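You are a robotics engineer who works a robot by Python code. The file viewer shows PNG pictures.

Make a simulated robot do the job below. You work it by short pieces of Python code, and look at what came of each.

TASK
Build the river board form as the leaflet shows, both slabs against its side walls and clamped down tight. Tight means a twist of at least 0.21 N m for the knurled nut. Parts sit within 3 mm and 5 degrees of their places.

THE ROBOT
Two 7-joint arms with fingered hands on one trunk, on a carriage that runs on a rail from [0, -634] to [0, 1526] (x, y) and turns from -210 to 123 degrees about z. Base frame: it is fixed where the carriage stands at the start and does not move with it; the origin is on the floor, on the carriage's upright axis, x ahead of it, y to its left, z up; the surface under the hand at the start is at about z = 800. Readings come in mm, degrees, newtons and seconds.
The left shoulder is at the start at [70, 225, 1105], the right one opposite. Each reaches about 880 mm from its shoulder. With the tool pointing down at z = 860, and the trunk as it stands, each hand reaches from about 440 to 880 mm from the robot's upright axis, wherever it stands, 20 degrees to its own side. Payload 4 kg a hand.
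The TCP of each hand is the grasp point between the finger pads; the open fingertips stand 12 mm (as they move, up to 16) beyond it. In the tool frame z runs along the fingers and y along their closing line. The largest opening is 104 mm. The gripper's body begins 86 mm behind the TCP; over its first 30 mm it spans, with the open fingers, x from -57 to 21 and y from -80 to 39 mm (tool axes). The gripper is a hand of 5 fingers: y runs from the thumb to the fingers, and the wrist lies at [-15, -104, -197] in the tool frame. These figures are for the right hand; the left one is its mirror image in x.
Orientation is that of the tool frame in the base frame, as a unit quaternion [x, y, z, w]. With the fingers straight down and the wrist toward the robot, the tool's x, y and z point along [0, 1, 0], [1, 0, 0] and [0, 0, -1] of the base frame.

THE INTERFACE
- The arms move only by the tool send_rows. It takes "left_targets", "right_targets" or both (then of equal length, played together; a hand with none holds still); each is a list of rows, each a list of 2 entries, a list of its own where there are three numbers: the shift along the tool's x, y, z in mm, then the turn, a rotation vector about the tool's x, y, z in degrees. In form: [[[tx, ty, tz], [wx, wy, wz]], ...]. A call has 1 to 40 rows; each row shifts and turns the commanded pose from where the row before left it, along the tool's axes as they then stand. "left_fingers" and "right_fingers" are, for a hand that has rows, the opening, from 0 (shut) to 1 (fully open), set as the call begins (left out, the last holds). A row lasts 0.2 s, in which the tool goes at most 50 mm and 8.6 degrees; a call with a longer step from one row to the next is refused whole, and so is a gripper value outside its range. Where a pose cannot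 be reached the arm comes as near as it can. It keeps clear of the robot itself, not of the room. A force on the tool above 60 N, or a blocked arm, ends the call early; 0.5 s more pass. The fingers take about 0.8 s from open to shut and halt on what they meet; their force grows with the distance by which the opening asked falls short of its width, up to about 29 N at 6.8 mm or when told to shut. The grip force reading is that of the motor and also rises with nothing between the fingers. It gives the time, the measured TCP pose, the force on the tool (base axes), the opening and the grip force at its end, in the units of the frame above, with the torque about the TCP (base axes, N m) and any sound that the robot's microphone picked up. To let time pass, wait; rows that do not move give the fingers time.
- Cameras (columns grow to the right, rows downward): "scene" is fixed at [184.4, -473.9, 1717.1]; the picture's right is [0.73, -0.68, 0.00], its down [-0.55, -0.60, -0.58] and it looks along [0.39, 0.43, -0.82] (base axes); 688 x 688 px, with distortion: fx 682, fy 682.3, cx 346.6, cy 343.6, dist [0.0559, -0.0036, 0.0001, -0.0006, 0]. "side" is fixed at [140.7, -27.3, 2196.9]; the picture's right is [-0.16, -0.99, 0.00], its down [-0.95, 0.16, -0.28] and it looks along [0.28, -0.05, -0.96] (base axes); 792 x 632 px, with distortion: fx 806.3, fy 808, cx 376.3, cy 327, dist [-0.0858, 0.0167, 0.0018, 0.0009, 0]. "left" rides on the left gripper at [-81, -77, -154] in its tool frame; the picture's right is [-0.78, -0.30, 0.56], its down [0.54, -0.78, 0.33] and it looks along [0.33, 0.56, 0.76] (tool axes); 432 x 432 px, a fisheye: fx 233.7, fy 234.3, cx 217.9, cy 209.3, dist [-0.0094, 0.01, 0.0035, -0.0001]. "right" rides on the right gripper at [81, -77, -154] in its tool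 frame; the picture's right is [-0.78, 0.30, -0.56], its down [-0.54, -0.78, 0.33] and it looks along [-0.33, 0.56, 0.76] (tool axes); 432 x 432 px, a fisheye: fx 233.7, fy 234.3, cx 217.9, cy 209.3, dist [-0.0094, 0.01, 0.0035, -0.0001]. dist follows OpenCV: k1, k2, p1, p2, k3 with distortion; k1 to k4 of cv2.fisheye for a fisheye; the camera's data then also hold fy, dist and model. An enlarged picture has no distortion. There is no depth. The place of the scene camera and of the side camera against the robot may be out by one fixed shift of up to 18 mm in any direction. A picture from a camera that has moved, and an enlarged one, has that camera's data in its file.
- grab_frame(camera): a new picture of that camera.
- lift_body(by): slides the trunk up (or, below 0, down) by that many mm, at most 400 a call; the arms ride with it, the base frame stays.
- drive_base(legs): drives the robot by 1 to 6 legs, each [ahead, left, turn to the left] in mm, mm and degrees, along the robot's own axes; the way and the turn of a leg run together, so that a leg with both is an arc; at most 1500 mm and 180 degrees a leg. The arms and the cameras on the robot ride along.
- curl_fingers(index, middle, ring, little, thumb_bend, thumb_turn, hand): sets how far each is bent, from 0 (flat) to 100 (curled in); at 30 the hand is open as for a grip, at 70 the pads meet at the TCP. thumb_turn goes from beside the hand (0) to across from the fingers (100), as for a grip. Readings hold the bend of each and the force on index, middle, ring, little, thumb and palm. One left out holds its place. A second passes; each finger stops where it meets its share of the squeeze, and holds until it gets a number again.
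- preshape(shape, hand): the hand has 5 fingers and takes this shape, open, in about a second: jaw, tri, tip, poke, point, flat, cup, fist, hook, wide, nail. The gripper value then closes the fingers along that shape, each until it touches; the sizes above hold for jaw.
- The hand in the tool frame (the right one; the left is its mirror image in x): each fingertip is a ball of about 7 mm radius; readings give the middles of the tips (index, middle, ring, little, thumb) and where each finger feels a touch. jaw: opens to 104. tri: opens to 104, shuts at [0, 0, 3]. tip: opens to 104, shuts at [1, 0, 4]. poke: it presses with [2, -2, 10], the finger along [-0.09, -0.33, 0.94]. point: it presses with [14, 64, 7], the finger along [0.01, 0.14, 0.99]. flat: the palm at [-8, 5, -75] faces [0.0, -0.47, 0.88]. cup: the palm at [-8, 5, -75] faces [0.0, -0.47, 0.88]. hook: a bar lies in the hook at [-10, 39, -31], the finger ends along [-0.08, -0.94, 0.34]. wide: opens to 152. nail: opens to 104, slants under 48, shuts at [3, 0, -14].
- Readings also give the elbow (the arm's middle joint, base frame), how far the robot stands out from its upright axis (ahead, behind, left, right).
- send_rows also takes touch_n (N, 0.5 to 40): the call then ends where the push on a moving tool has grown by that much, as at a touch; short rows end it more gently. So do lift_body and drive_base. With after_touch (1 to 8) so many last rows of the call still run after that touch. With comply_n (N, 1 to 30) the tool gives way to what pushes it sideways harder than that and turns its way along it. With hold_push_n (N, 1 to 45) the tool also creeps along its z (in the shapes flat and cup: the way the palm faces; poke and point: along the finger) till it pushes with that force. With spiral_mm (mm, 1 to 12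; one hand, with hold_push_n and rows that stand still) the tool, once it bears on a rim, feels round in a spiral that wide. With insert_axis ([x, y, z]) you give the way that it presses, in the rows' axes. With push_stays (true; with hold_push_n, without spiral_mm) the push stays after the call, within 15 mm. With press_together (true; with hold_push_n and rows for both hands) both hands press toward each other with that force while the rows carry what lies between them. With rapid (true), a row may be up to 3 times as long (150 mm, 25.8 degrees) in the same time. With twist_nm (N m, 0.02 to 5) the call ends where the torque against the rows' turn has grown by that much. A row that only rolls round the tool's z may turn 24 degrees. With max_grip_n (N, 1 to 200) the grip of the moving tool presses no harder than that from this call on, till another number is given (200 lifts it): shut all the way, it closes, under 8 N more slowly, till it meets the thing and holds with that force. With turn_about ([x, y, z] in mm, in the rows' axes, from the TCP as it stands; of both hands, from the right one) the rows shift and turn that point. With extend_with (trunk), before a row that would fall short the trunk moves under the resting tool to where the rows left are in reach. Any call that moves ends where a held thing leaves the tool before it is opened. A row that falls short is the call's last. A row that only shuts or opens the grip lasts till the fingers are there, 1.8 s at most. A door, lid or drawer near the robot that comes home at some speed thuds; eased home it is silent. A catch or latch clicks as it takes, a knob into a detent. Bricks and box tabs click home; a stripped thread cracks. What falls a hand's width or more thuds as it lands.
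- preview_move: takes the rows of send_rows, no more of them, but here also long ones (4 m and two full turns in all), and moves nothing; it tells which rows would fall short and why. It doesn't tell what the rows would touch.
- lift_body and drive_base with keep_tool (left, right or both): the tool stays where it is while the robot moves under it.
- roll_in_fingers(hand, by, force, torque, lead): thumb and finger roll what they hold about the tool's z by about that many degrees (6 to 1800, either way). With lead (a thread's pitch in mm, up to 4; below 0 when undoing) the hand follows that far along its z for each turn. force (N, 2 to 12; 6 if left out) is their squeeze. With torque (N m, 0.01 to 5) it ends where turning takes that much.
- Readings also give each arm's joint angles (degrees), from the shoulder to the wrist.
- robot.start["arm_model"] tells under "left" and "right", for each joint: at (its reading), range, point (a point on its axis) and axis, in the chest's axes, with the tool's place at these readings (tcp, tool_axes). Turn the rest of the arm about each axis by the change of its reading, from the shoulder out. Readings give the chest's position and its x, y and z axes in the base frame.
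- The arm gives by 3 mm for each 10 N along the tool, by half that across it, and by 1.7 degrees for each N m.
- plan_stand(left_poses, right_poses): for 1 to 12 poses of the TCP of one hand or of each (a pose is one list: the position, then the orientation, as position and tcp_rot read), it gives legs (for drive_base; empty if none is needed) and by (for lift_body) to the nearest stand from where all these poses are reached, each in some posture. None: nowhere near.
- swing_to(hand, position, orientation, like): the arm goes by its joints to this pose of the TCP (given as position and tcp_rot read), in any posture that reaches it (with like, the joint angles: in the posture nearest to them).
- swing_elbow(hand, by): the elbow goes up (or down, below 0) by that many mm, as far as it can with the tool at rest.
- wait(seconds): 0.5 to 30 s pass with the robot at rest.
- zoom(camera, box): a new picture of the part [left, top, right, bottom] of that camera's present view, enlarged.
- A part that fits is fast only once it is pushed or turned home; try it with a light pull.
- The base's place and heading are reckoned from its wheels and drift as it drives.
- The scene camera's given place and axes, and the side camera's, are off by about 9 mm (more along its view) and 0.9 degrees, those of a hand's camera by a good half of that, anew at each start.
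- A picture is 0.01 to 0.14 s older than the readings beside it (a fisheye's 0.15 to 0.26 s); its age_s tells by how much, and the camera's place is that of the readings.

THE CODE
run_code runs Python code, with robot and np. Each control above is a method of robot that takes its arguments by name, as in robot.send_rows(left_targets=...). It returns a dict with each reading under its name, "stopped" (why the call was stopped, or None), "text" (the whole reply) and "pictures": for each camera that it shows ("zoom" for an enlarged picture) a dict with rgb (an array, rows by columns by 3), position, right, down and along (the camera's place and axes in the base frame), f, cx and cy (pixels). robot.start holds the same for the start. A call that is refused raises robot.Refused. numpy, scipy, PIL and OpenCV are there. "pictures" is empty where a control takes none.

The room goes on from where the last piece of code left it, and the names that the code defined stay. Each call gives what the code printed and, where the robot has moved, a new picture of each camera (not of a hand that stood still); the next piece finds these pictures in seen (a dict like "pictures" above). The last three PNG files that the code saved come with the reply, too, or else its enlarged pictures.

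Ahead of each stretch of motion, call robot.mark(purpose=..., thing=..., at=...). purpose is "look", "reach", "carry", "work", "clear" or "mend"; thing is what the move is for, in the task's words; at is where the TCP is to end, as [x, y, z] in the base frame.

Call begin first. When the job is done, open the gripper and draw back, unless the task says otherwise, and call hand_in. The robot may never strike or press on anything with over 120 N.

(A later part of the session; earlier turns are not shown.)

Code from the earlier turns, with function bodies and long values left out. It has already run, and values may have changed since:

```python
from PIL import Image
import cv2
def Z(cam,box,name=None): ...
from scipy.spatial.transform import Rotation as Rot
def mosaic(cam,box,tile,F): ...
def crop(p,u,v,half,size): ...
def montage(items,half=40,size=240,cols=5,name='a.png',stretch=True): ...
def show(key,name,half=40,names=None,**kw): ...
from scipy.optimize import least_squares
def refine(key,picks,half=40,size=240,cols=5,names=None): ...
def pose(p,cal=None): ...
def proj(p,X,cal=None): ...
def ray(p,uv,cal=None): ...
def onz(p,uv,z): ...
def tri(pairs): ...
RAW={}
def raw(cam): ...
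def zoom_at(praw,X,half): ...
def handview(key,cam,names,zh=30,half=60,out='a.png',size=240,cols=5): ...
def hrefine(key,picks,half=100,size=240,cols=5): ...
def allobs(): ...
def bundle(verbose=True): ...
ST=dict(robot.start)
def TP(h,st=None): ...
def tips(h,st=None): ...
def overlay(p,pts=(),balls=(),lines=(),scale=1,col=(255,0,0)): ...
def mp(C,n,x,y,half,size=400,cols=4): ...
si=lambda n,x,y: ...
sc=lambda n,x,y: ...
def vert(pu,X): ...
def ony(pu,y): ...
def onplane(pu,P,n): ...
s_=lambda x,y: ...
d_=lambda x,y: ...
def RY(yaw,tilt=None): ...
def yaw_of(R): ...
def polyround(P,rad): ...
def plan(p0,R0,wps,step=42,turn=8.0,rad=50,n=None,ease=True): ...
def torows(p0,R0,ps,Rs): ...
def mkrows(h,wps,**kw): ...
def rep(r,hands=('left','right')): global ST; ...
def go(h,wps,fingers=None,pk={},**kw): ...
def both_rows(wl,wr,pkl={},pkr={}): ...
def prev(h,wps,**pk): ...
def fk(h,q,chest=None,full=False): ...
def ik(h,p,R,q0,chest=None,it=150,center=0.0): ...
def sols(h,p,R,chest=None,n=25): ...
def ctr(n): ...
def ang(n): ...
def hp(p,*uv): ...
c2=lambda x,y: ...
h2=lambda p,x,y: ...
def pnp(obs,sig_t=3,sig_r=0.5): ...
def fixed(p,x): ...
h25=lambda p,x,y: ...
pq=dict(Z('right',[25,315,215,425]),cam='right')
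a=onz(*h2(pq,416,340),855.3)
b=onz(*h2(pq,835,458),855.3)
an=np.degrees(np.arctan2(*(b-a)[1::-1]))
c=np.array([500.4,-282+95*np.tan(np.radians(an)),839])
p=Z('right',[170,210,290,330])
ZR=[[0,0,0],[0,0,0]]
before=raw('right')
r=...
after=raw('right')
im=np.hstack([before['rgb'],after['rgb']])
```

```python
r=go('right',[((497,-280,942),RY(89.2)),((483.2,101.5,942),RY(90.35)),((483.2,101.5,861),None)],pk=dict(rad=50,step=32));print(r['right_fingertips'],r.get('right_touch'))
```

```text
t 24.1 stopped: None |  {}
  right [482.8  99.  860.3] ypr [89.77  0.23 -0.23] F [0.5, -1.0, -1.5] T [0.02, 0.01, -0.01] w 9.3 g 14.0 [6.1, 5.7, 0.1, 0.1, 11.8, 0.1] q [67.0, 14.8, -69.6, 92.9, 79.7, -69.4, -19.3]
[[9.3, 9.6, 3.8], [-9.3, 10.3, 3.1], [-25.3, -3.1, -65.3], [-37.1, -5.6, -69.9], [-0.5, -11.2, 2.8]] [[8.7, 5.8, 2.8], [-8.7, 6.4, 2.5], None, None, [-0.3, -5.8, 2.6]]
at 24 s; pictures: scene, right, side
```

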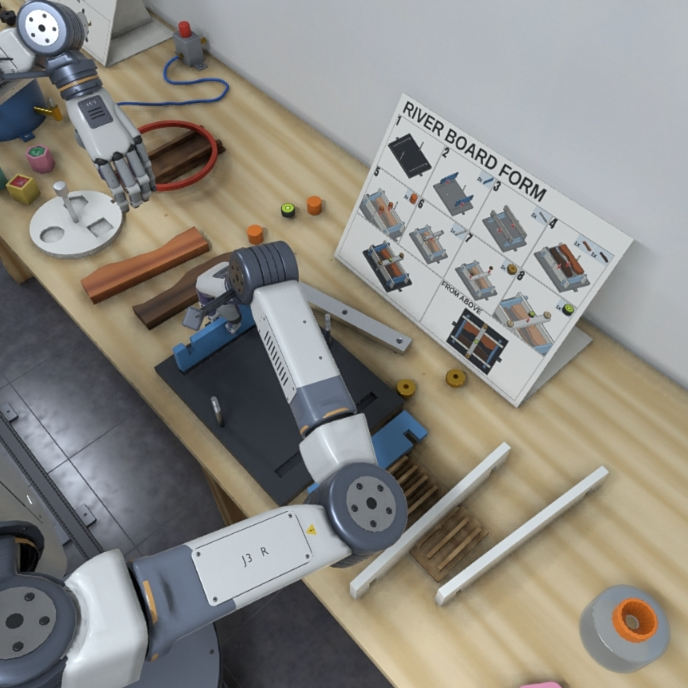

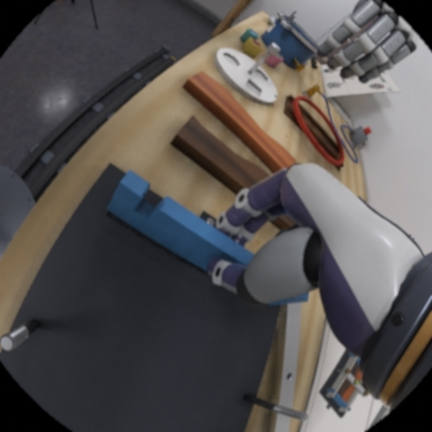

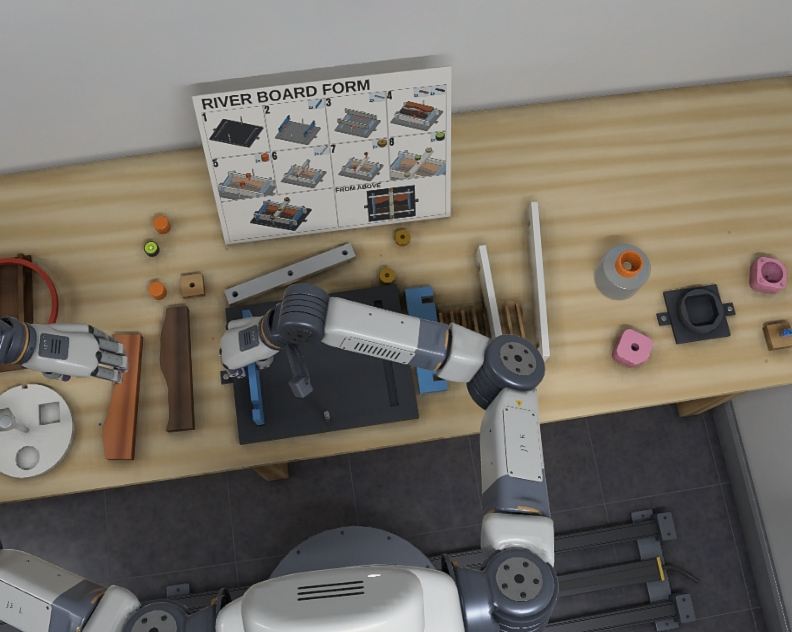

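```python
from scipy.ndimage import map_coordinates,gaussian_filter
def prism(outline,h0,h1,axes):
    """outline (n,2) CCW in axes[0],axes[1]; extruded along axes[2]; returns edges (A,B,n1,n2)"""
    O=np.array(outline,float)
    if np.sum(O[:,0]*np.roll(O[:,1],-1)-O[:,1]*np.roll(O[:,0],-1))<0: O=O[::-1]
    ax=np.array(axes,float);P=lambda q,h:q[0]*ax[0]+q[1]*ax[1]+h*ax[2];E=[];n=len(O);N=[]
    for i in range(n):
        d=O[(i+1)%n]-O[i];d/=np.linalg.norm(d);N.append(d[1]*ax[0]-d[0]*ax[1])
    for i in range(n):
        a,b=O[i],O[(i+1)%n]
        E.append((P(a,h1),P(b,h1),N[i],ax[2]));E.append((P(a,h0),P(b,h0),N[i],-ax[2]))
        if np.dot(N[i],N[i-1])<0.8:E.append((P(a,h0),P(a,h1),N[i],N[i-1]))
    return E
def notched(L,H,c,w,d,top):
    s=[(-L/2,0),(L/2,0),(L/2,H),(c+w/2,H),(c+w/2,H-d),(c-w/2,H-d),(c-w/2,H),(-c+w/2,H),(-c+w/2,H-d),(-c-w/2,H-d),(-c-w/2,H),(-L/2,H)]
    return s if top else [(x,H-z) for x,z in s]
XZ=[[1,0,0],[0,0,1],[0,1,0]];XY=[[1,0,0],[0,1,0],[0,0,1]]
BLUE=prism(notched(190,49,72,12.8,22,True),-6,6,XZ)     # origin: bottom centre
WHITE=prism(notched(290,45,116,12.8,22,False),-6,6,XZ)
def T6(x): return np.array(x[:3],float),Rot.from_euler('xyz',x[3:],degrees=True)
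def samples(E,x,p,ds=2.0):
    t,R=T6(x);o=R.inv().apply(pose(p)[0]-t);S=[];D=[]
    for A,B,n1,n2 in E:
        v=o-(A+B)/2;v/=np.linalg.norm(v);c1,c2=v@n1,v@n2
        if max(c1,c2)<0.03: continue
        if min(c1,c2)>0 and min(c1,c2)<0.08 and c1*c2>0 : pass
        L=np.linalg.norm(B-A)
        for s in np.arange(1.5,L-1.4,ds): S.append(A+(B-A)*s/L);D.append((B-A)/L)
    return np.array(S),np.array(D)
def fit(E,x0,pics,sig=(10,10,10,5,5,5),rng=(4,2,1.2,0.8),mask=None,thr=4,verbose=True):
    x=np.array(x0,float);x0=x.copy();sig=np.array(sig,float)
    ims=[gaussian_filter((p['rgb']/255.)**0.7*255,(1,1,0)) for p in pics]
    for rg in rng:
        D=[]
        for p,im in zip(pics,ims):
            S,Dv=samples(E,x,p);t,R=T6(x);W=R.apply(S)+t;uv=proj(p,W);tg=proj(p,W+R.apply(Dv))-uv;tg/=np.linalg.norm(tg,axis=1)[:,None];nm=np.c_[-tg[:,1],tg[:,0]]
            ppm=p['f']/np.median((W-pose(p)[0])@pose(p)[1][:,2]);r=max(3,rg*ppm);ss=np.arange(-r,r+.01,.5)
            h,w=im.shape[:2];ok=(uv[:,0]>r+3)&(uv[:,0]<w-r-3)&(uv[:,1]>r+3)&(uv[:,1]<h-r-3)
            if ok.sum()==0: continue
            S,uv,tg,nm=S[ok],uv[ok],tg[ok],nm[ok];prof=0
            for a in(-2,0,2):
                q=uv[:,None]+ss[None,:,None]*nm[:,None]+a*tg[:,None]
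                prof=prof+np.stack([map_coordinates(im[...,c],[q[...,1],q[...,0]],order=1) for c in range(3)],-1)/3
            g=np.linalg.norm(np.gradient(prof,axis=1),axis=2)*2;k=(g*np.exp(-0.5*(ss/r)**2)).argmax(1);gm=g[np.arange(len(k)),k]
            ok=(gm>thr)&(k>0)&(k<len(ss)-1)
            if mask is not None:
                mm=cv2.dilate(mask(p['rgb']).astype(np.uint8),np.ones((5,5),np.uint8));q=np.round(uv+ss[k][:,None]*nm).astype(int);ok&=mm[q[:,1],q[:,0]]>0
            D.append((p,S[ok],uv[ok]+ss[k][ok][:,None]*nm[ok],nm[ok],ppm))
        def res(z):
            t,R=T6(z);return np.concatenate([((proj(p,R.apply(S)+t)-q)*n).sum(1)/ppm/0.25 for p,S,q,n,ppm in D if len(S)]+[(z-x0)/sig])
        s=least_squares(res,x,loss='cauchy',f_scale=max(1,rg));x=s.x
    if verbose: print('fit',x,'n',[len(d[1]) for d in D],'med',np.median(np.abs(s.fun))*0.25)
    return x
def wire(E,x,p):
    t,R=T6(x);o=R.inv().apply(pose(p)[0]-t)
    return [R.apply(np.array([A,B]))+t for A,B,n1,n2 in E if max((o-A)@n1,(o-A)@n2)>0]
def sheet(ims,name='a.png',h=600,cols=3):
    ims=[cv2.resize(i,(int(i.shape[1]*h/i.shape[0]),h),interpolation=cv2.INTER_AREA if i.shape[0]>h else cv2.INTER_CUBIC) for i in ims]
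    rows=[np.hstack(ims[i:i+cols]) for i in range(0,len(ims),cols)];W=max(r.shape[1] for r in rows)
    Image.fromarray(np.vstack([np.pad(r,((0,0),(0,W-r.shape[1]),(0,0))) for r in rows])).save(name)
def bright(p,g=0.65): return dict(p,rgb=(255*(p['rgb']/255.)**g).astype(np.uint8))
isblue=lambda im:(im[...,2].astype(int)-im[...,0]>25)&(im[...,1].astype(int)-im[...,0]>12)
def zs(cam,Xs,half):
    pr=RAW[cam] if cam in('scene','side') else raw(cam)
    return [p for p in (zoom_at(pr,np.array(X,float),half) for X in Xs) if p is not None]
pics=zs('scene',[(420,101,850),(540,101,850)],45)+zs('side',[(420,101,850),(560,101,850)],45)
xb=fit(BLUE,[484,99.5,826.5,0,0,-0.4],pics,mask=isblue)
sheet([overlay(bright(p),lines=wire(BLUE,xb,p)) for p in pics],cols=2)
```

```text
fit [482.61  98.75 827.    -0.93   1.24  -0.46] n [228, 76, 226, 46] med 0.07175660599829134
at 24 s; pictures: a.png
```

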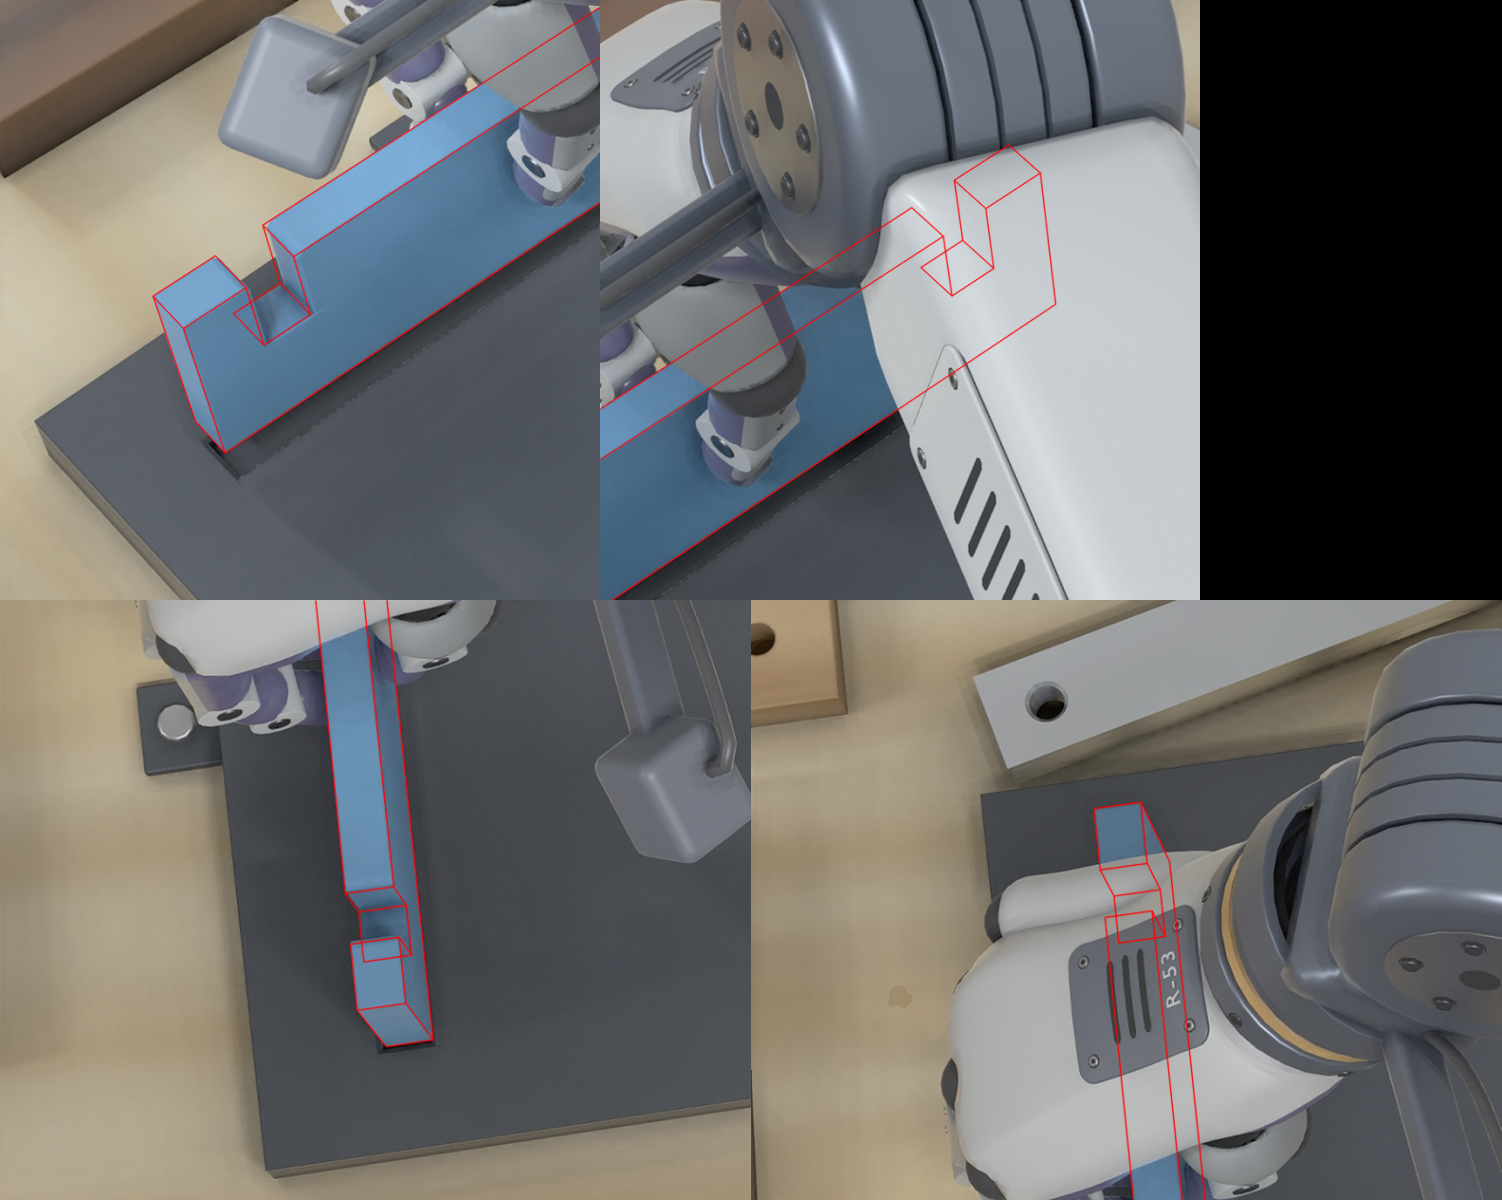

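```python
PC=np.array([484.55,-14.05,815.7])
def hand_for(h,xo,xt):
    p,R=TP(h);to,Ro=T6(xo);tt,Rt=T6(xt);D=Rt*Ro.inv();return tt+D.apply(p-to),D*R
pt,Rt=hand_for('right',xb,[484.55,101.7,819,0,0,0]);print(pt,yaw_of(Rt))
r=go('right',[(pt,Rt)],pk=dict(n=3))
pics=zs('scene',[(440,101,840)],55)+zs('side',[(420,101,840),(560,101,840)],45)
xb=fit(BLUE,[484.55,101.7,819,0,0,0],pics,mask=isblue)
sheet([overlay(bright(p),lines=wire(BLUE,xb,p)) for p in pics],cols=3,h=450)
```

```text
[484.02 101.41 852.3 ] [90.23 -1.02  0.7 ]
t 25.2 stopped: None |  {}
  right [483.3 102.8 853.5] ypr [90.35 -1.26  0.46] F [-0.3, -0.8, -1.0] T [-0.02, 0.04, -0.01] w 9.3 g 14.4 [6.5, 6.0, 0.0, 0.0, 12.4, 0.1] q [66.2, 14.8, -69.9, 93.1, 78.4, -68.0, -20.3]
fit [484.76 102.28 820.45  -0.73  -0.3   -0.94] n [245, 225, 56] med 0.06215082068862042
at 25 s; pictures: scene, right, side, a.png
```

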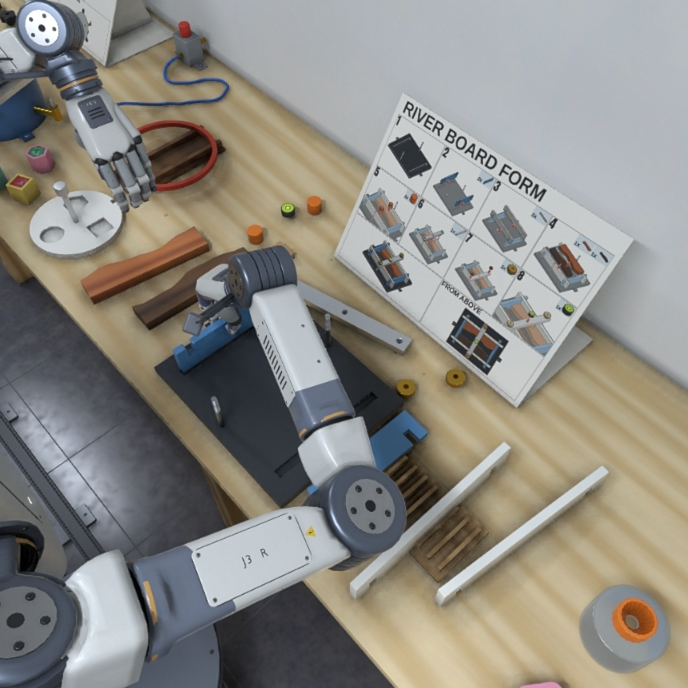

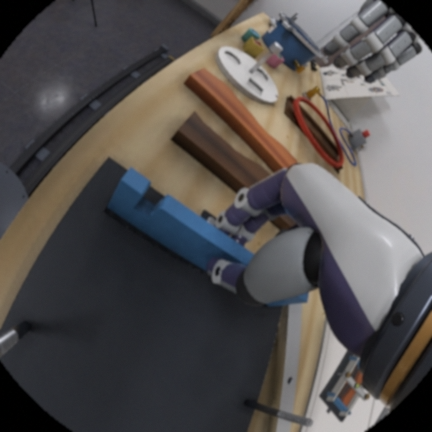

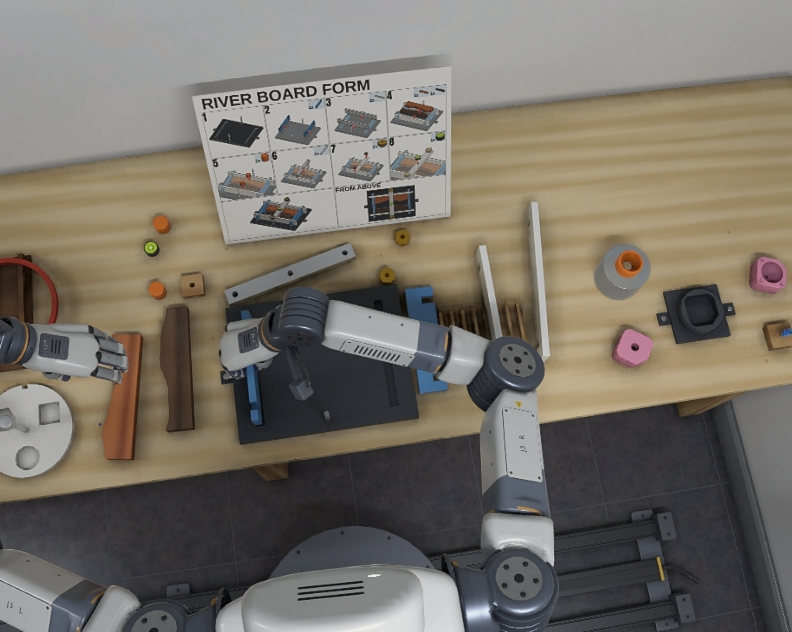

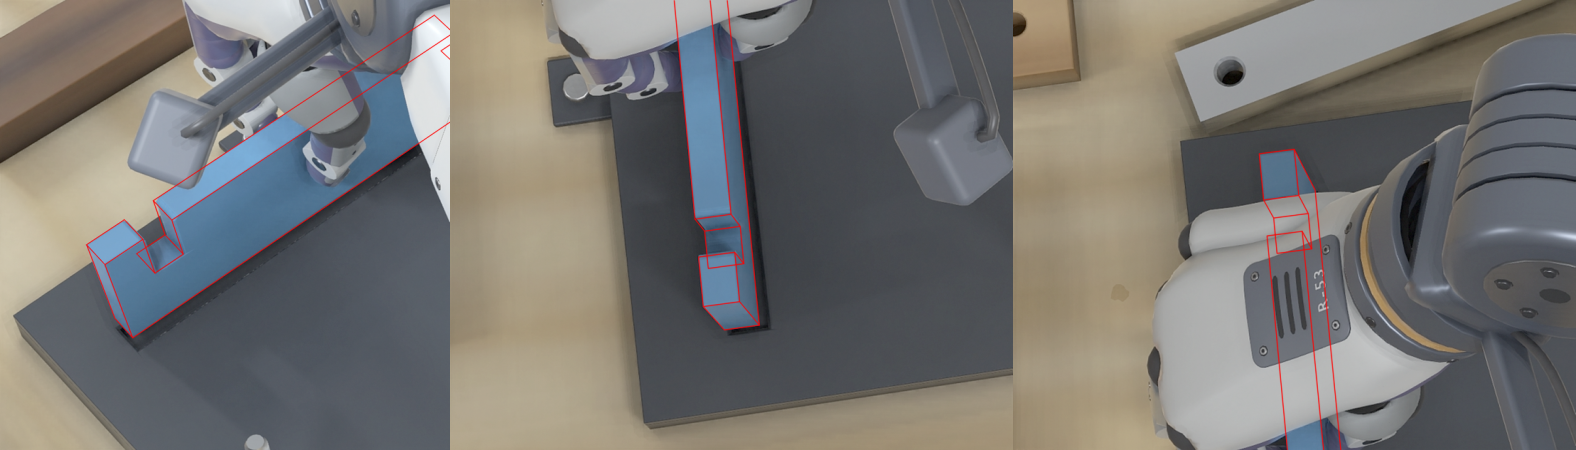

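```python
def seat(h,xo,xt,z_align,z_end,dz=2.0,touch=4,**kw):
    p0,R0=TP(h);xt=np.array(xt,float)
    a=xt.copy();a[2]=z_align;p1,R1=hand_for(h,xo,a)
    n=int(np.ceil((z_align-z_end)/dz));ps=[p1]+[p1-[0,0,(z_align-z_end)*(i+1)/n] for i in range(n)]
    rows=torows(p0,R0,ps,[R1]*len(ps))
    return rep(robot.send_rows(**{h+'_targets':rows},touch_n=touch,**kw),[h])
r=seat('right',xb,[484.55,101.8,0,0,0,0],818.5,807.5,touch=5)
pics=zs('scene',[(440,101,840)],55)+zs('side',[(420,101,840),(560,101,840)],45)
xb=fit(BLUE,[484.55,101.7,812,0,0,0],pics,mask=isblue)
sheet([overlay(bright(p),lines=wire(BLUE,xb,p)) for p in pics],cols=3,h=450)
```

```text
t 27.4 stopped: stopped in row 7 (right hand): the force on the tool changed by as much as was asked; the commanded pose now lies on the row's line, as far along as the tool got |  {}
  right [483.3 102.4 843.6] ypr [91.73 -0.78  1.62] F [-0.2, -0.3, 0.1] T [0.0, -0.02, -0.03] w 10.1 g 14.1 [6.5, 6.6, 0.0, 0.1, 12.9, 0.0] q [65.7, 15.3, -70.5, 92.2, 80.2, -66.4, -23.1]
fit [485.23 102.39 811.13   0.18   0.46   0.03] n [196, 216, 53] med 0.12888142097640967
at 27 s; pictures: scene, right, side, a.png
```

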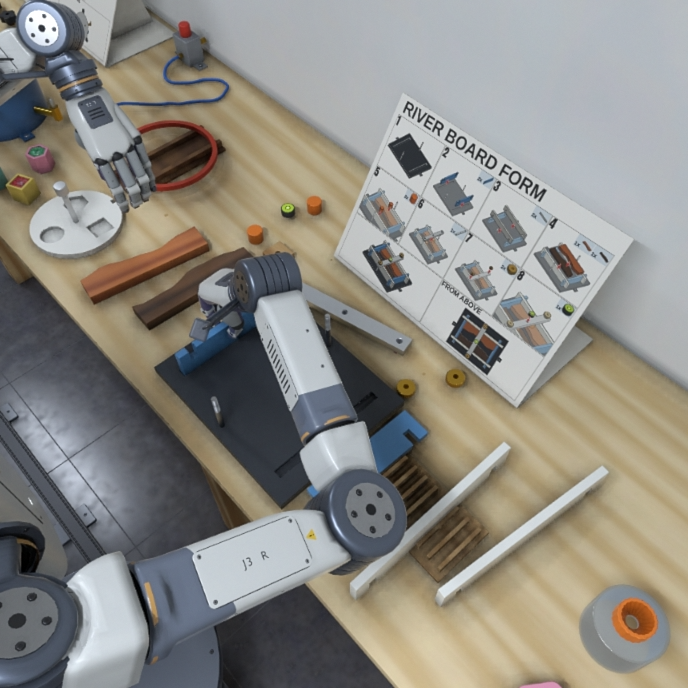

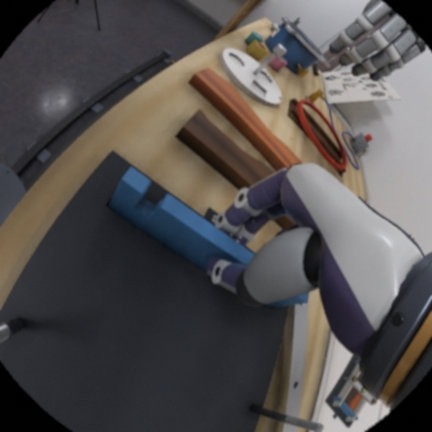

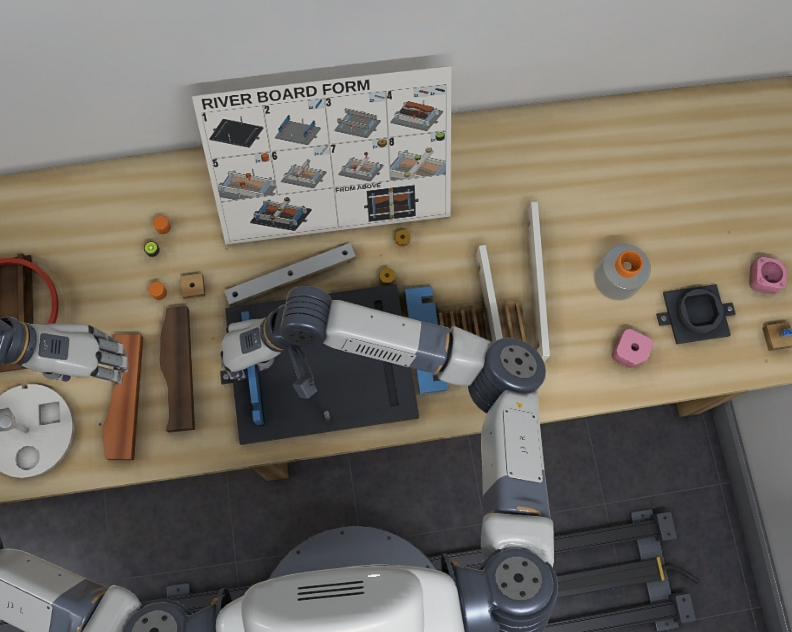

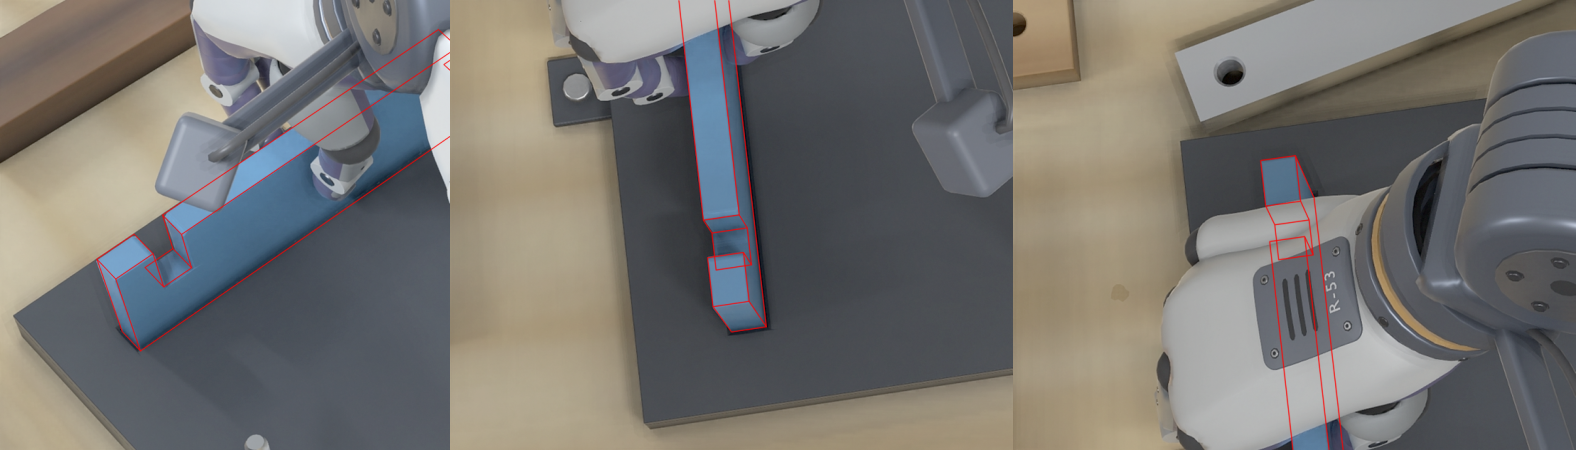

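```python
def Rax(x,y,z): return Rot.from_matrix(np.array([x,y,z],float).T)
Rg=Rax([1,0,0],[0,0,-1],[0,1,0])
q,e=ik('right',np.array([552,-208,817.]),RY(88.55),[55,55,-55,90,105,-77,-60]);print('pick',q,e)
q1,e=ik('right',np.array([500,-190,980.]),RY(88.55),q);print('up',q1,e)
for P in [(430,-130,980),(430,-60,980),(470,-60,1000)]:
    q2,e=ik('right',np.array(P,float),Rg,q1+[0,0,0,0,0,0,180]);print(P,q2,e,fk('right',q2,full=True)[2][3])
    q3,e=ik('left',np.array(P,float)+[55,0,8],RY(-90),ST['left_joint angles']);print('  left',q3,e)
ax=np.array([0,0.6018,0.7987])
for s in(1,-1):
    qq=q1.copy()
    R=RY(88.55)*Rot.from_rotvec(s*ax*np.radians(20));qq,e=ik('right',np.array([500,-190,980.]),R,qq);print(s,qq-q1)
```

```text
pick [ 58.05  47.12 -57.3   85.78  99.65 -76.12 -59.44] 0.03516612493688479
up [ 71.06  51.33 -51.76 100.4  107.14 -86.99 -40.25] 0.03894083376872043
(430, -130, 980) [ 47.25  68.7  -44.54 120.89 118.7  -63.95 129.82] 0.000364102378200406 [ 179.71 -536.91 1025.44]
  left [ 78.41   6.93 -61.38  87.71  85.35 -80.23 -14.02] 0.030922613709999408
(430, -60, 980) [ 52.19  57.94 -49.48 123.62 107.29 -61.62 143.5 ] 0.00013071769854289042 [ 230.5  -505.28  999.4 ]
  left [ 76.01  17.05 -58.22  95.66  88.8  -82.67 -16.16] 0.0006496375148705077
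(470, -60, 1000) [ 56.91  53.1  -49.17 115.46 109.02 -66.48 142.07] 0.00730534668590584 [ 258.1  -487.99 1000.57]
  left [ 79.23  14.07 -57.    85.21  90.53 -84.72 -22.46] 0.0006075417709617386
1 [ 1.02 -0.09 -1.86 -2.67  0.42  0.41 17.55]
-1 [ -1.5    0.67   1.98   3.    -0.22  -0.26 -17.95]
at 27 s; pictures: none, as the robot has not moved
```

```python
p0,R0=TP('right')
robot.mark(purpose='clear',thing='second blue end wall',at=[p0[0],p0[1],925])
rows=[ZR]+mkrows('right',[((p0[0],p0[1],930),RY(90)),((495,-70,930),None),((552,-207.5,895),RY(88.55)),((552,-207.5,835),None)],rad=45,step=40)
print(len(rows))
r=rep(robot.send_rows(right_targets=rows,right_fingers=0.55),['right']);print(r['right_fingertips']);print(tips('right'))
pics=zs('scene',[(440,101,840),(550,101,840)],55)+zs('side',[(420,101,840),(560,101,840)],45)
xb=fit(BLUE,[484.55,101.7,812,0,0,0],pics,mask=isblue)
pl=zs('left',[(540,-195,820)],30)+zs('scene',[(540,-195,820)],45)+zs('side',[(540,-195,820)],45)+zs('right',[(540,-195,820)],80)
XF=[497.9,-179.2,813.5,90,0,-1.45]
sheet([overlay(bright(p),lines=wire(BLUE,XF,p),balls=[(t,6) for t in tips('right')[[0,1,4]]]) for p in pl],cols=2)
```

```text
15
t 31.9 stopped: None |  {}
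  right [ 553.2 -210.4  836.1] ypr [88.28 -0.46 -0.12] F [-0.7, -0.4, -0.7] T [0.0, -0.01, 0.01] w 56.2 g 0.1 [0.0, 0.0, 0.1, 0.0, 0.0, 0.1] q [59.4, 47.7, -56.2, 86.8, 99.9, -77.7, -58.0]
[[9.4, 35.3, 3.8], [-8.8, 35.2, 3.5], [-24.8, -6.5, -54.6], [-35.8, -7.5, -61.4], [0.6, -37.0, 2.0]]
[[ 544.89 -174.84  832.16]
 [ 563.08 -175.49  832.6 ]
 [ 577.36 -217.52  890.91]
 [ 588.27 -218.84  897.8 ]
 [ 551.51 -247.37  834.16]]
fit [484.95 102.34 811.33   0.26   0.07   0.04] n [265, 204, 235, 200] med 0.10440686388155629
at 32 s; pictures: scene, right, side, a.png
```

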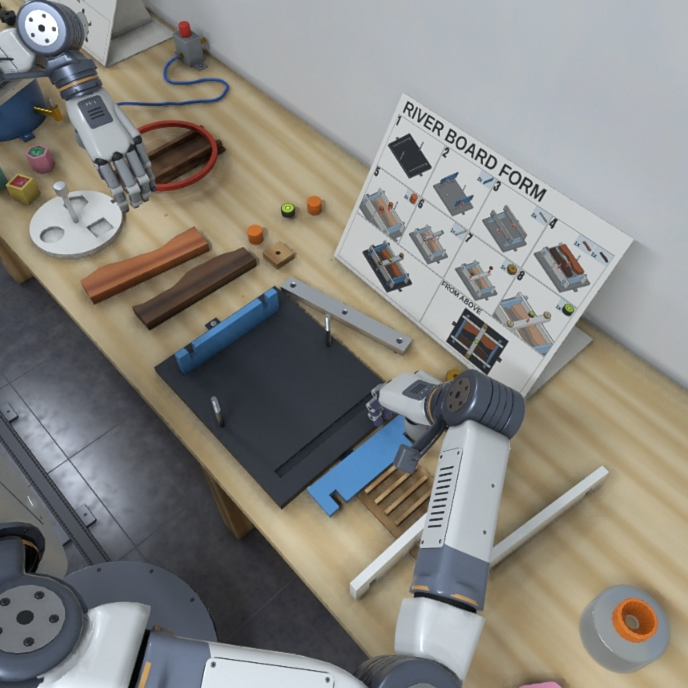

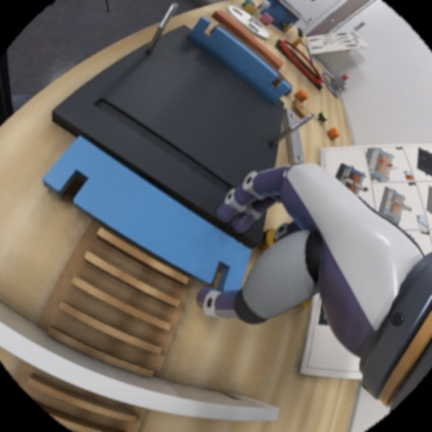

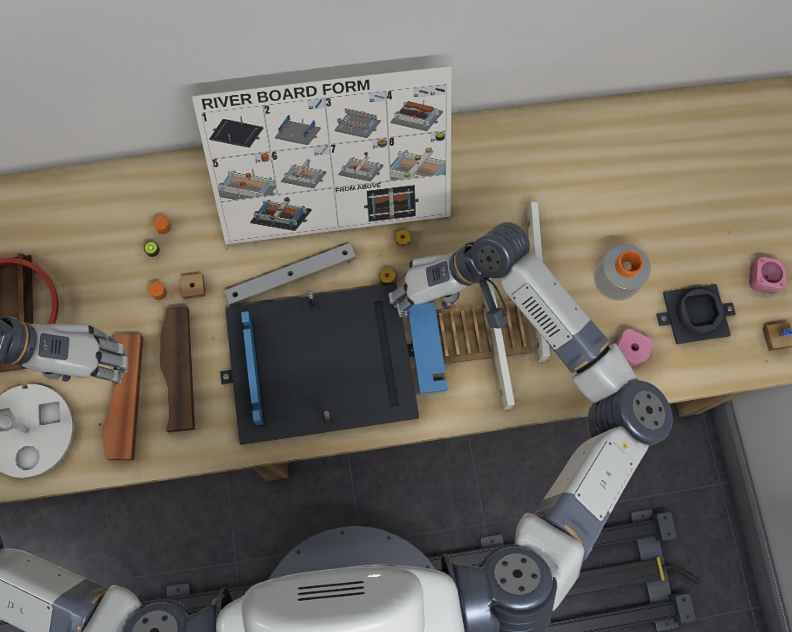

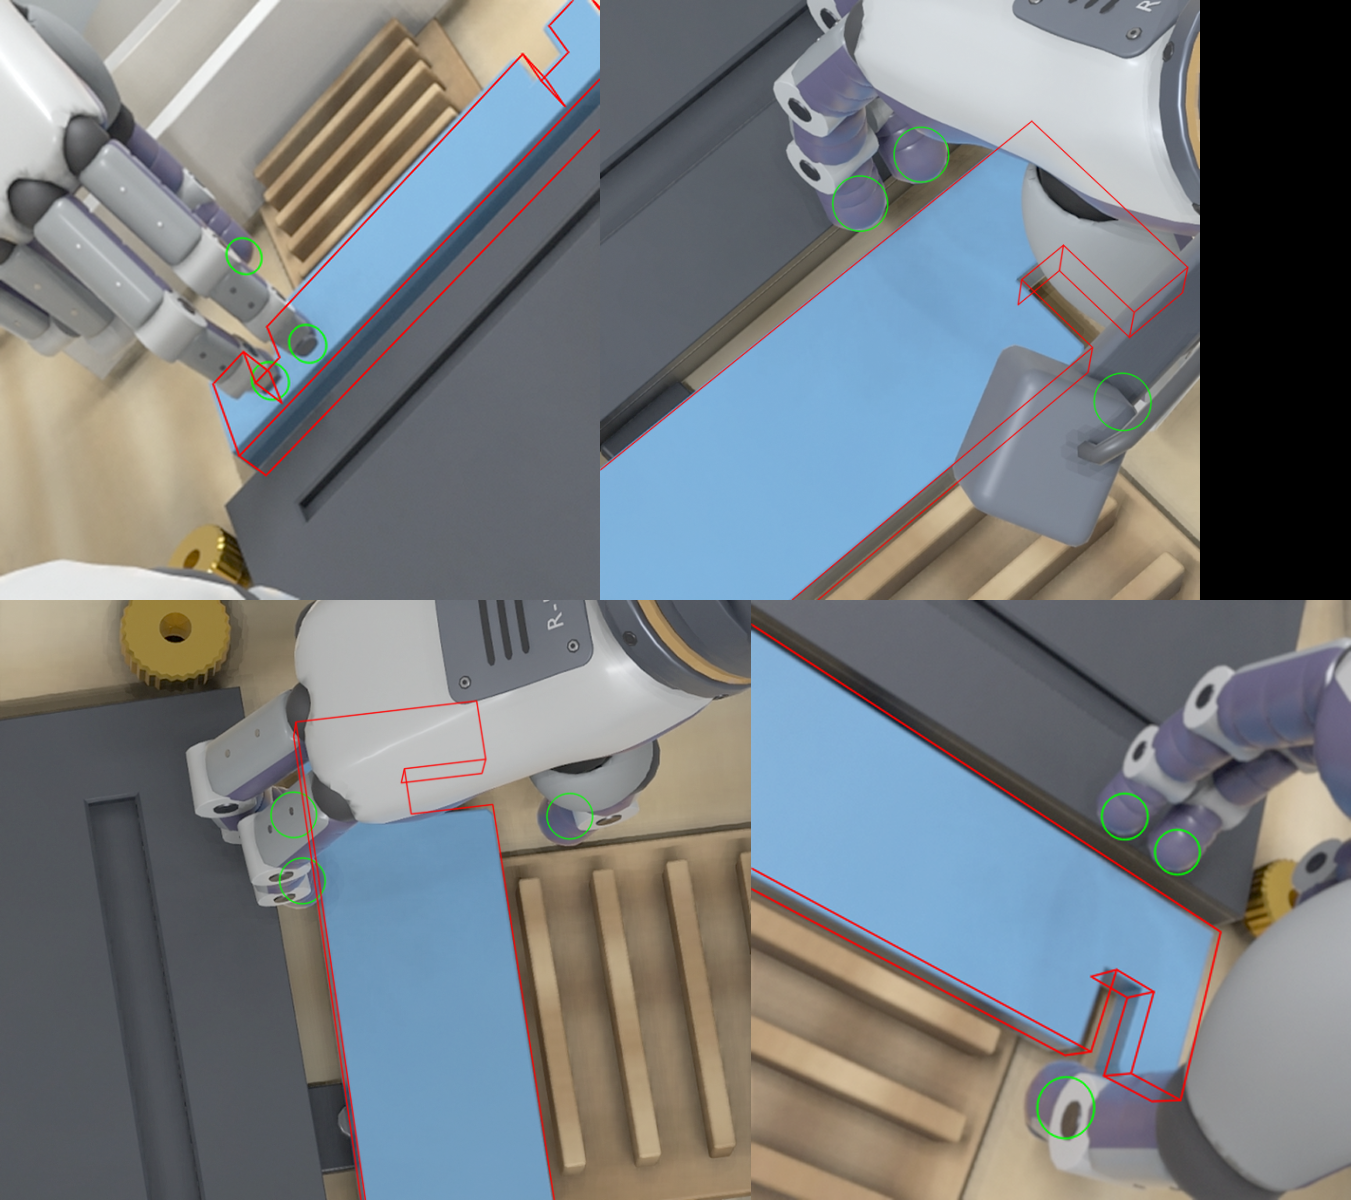

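```python
def rel(h,ds,rots=None,fingers=None,pre=0,post=0,**kw):
    p0,R0=TP(h);ps=[p0+np.array(d,float) for d in ds];Rs=rots or [R0]*len(ps)
    a={h+'_targets':[ZR]*pre+torows(p0,R0,ps,Rs)+[ZR]*post}
    if fingers is not None:a[h+'_fingers']=fingers
    return rep(robot.send_rows(**a,**kw),[h])
robot.mark(purpose='mend',thing='first blue end wall',at=[553,-215,818])
r=rel('right',[(0,1,-4),(0,1.5,-8),(0,1.5,-11),(0,0,-13),(0,-2,-15),(0,-4,-16.7),(0,-5,-18.2)],touch_n=8);print(tips('right'),r.get('right_touch'))
pl=zs('left',[(540,-195,820)],30)+zs('scene',[(540,-195,820)],45)+zs('side',[(540,-195,820)],45)+zs('right',[(540,-195,820)],80)
sheet([overlay(bright(p),lines=wire(BLUE,XF,p),balls=[(t,6) for t in tips('right')[[0,1,4]]]) for p in pl],cols=2)
```

```text
t 33.7 stopped: stopped in row 7 (right hand): the force on the tool changed by as much as was asked; the commanded pose now lies on the row's line, as far along as the tool got |  {}
  right [ 552.9 -208.3  824.6] ypr [88.17 -0.12  0.34] F [0.0, -0.3, -0.4] T [0.01, 0.0, -0.04] w 56.6 g 0.1 [0.1, 0.0, 0.0, 0.0, 0.0, 0.0] q [58.1, 47.4, -56.2, 86.3, 99.6, -76.8, -58.7]
[[ 545.84 -172.83  821.2 ]
 [ 562.83 -173.38  821.33]
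 [ 577.36 -215.92  879.21]
 [ 588.31 -217.31  886.02]
 [ 551.12 -245.25  822.38]] None
at 34 s; pictures: scene, right, side, a.png
```

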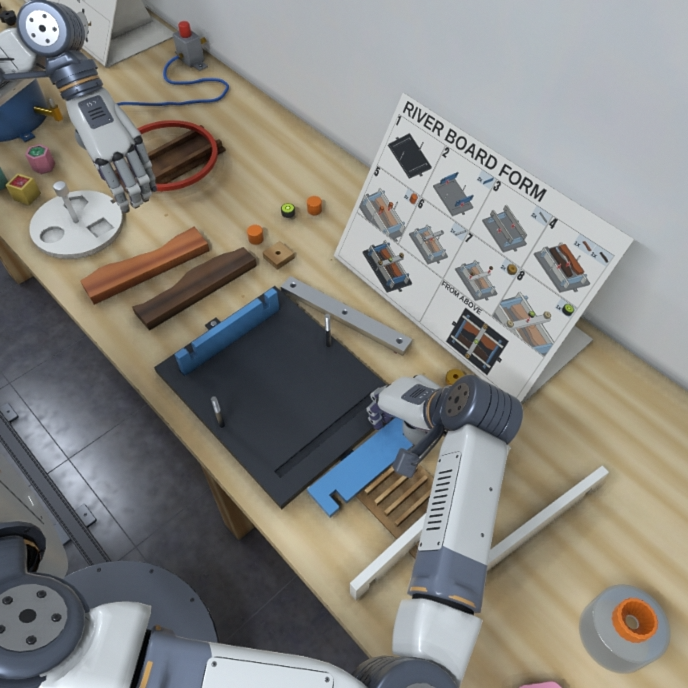

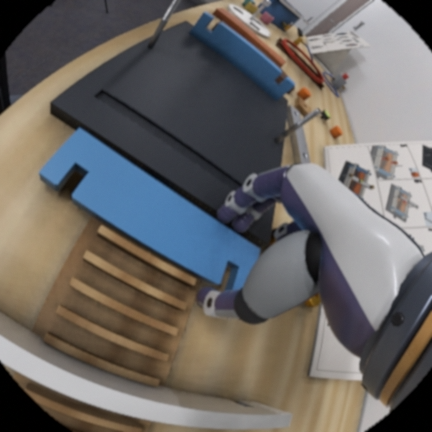

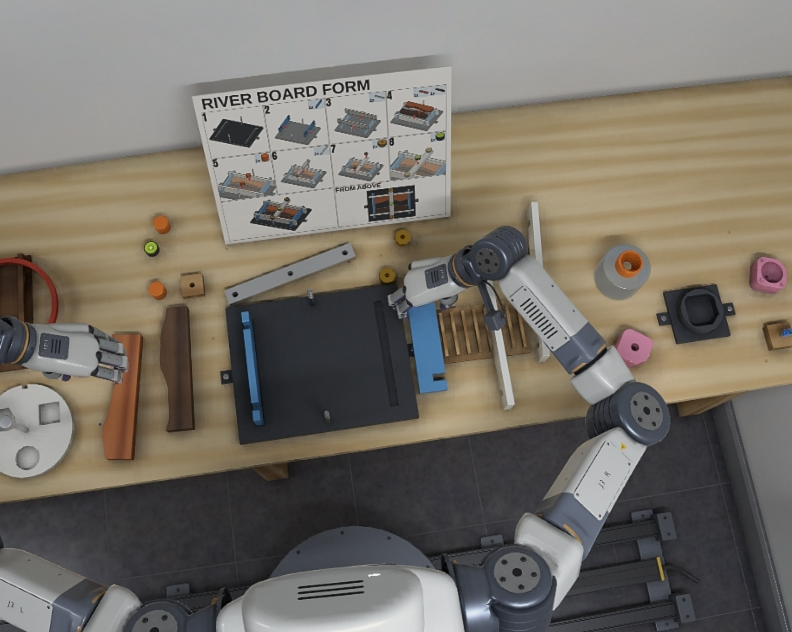

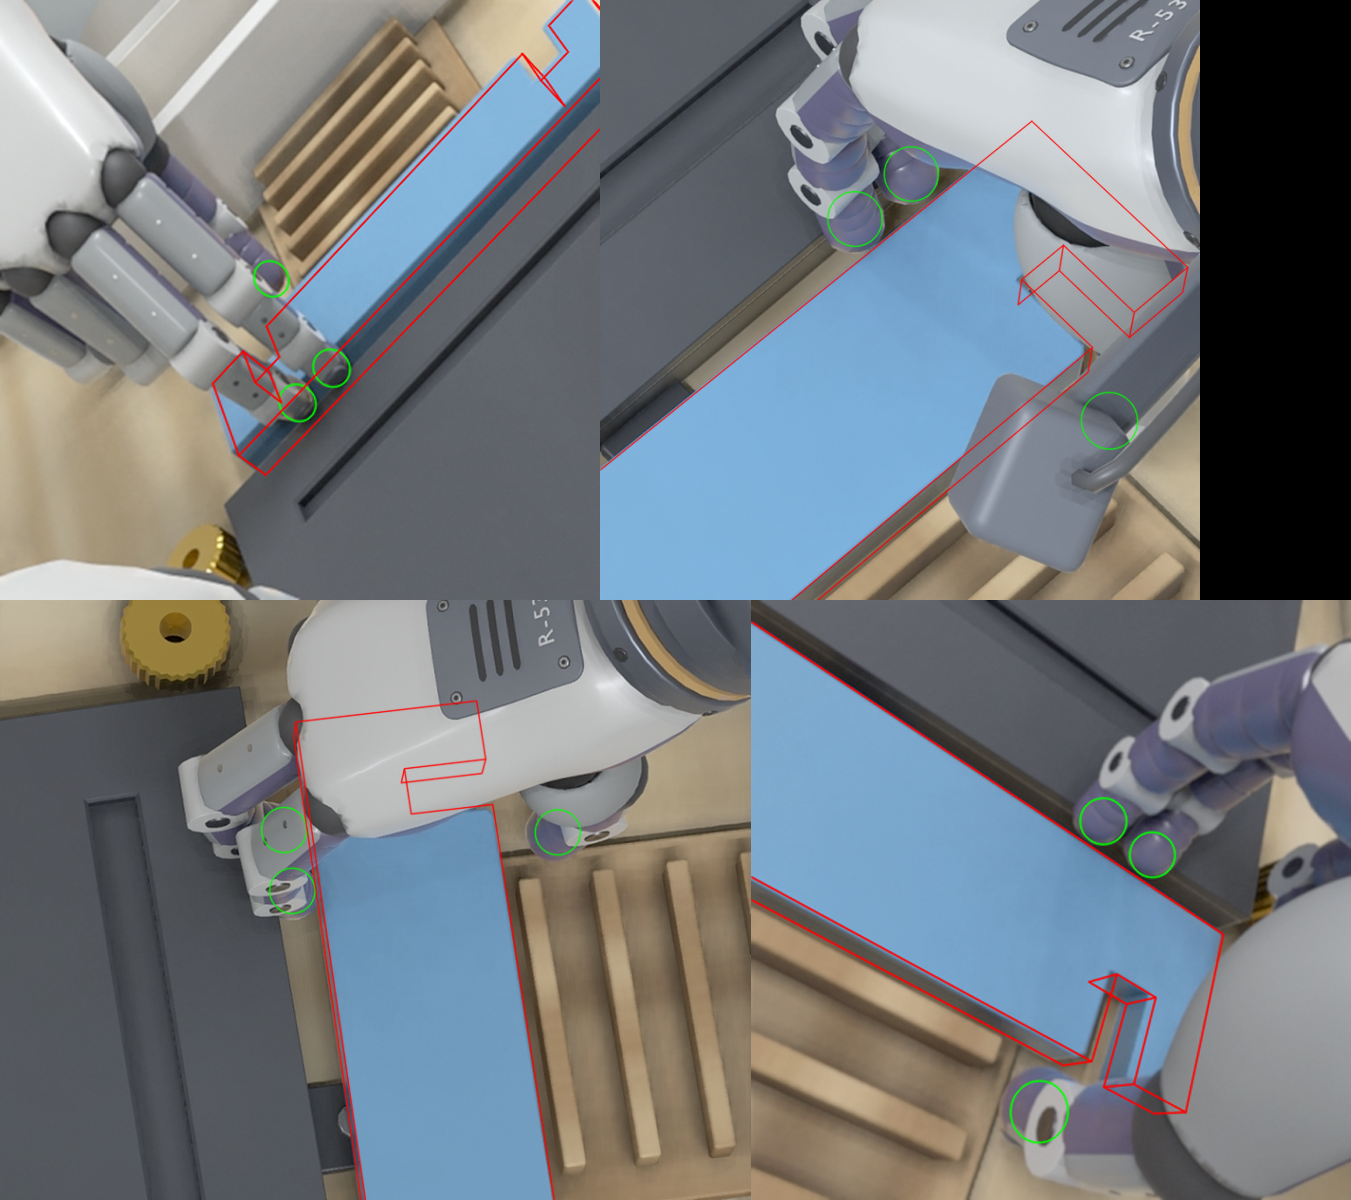

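```python
r=rel('right',[(0,-3,0),(0,-6,-1),(0,-7.5,-3),(0,-8,-5),(0,-8,-6.8)],touch_n=12);print(tips('right'),r.get('right_touch'))
pl=zs('left',[(540,-195,820)],30)+zs('scene',[(540,-195,820)],45)+zs('side',[(540,-195,820)],45)+zs('right',[(540,-195,820)],80)
sheet([overlay(bright(p),lines=wire(BLUE,XF,p),balls=[(t,6) for t in tips('right')[[0,1,4]]]) for p in pl],cols=2)
```

```text
t 35.2 stopped: None |  {}
  right [ 551.1 -216.3  817.3] ypr [88.17 -0.12  0.23] F [1.0, 0.6, 1.6] T [-0.01, 0.0, -0.02] w 58.1 g 0.1 [1.1, 0.5, 0.0, 0.1, 0.7, 0.1] q [57.1, 48.0, -56.0, 85.9, 99.7, -76.5, -60.1]
[[ 543.38 -179.42  813.33]
 [ 561.03 -181.39  813.96]
 [ 575.57 -223.81  871.92]
 [ 586.51 -225.19  878.74]
 [ 549.32 -253.25  815.15]] [[9.8, 30.9, 4.5], [-9.0, 33.5, 4.5], None, None, [2.8, -41.3, 12.6]]
at 35 s; pictures: scene, right, side, a.png
```

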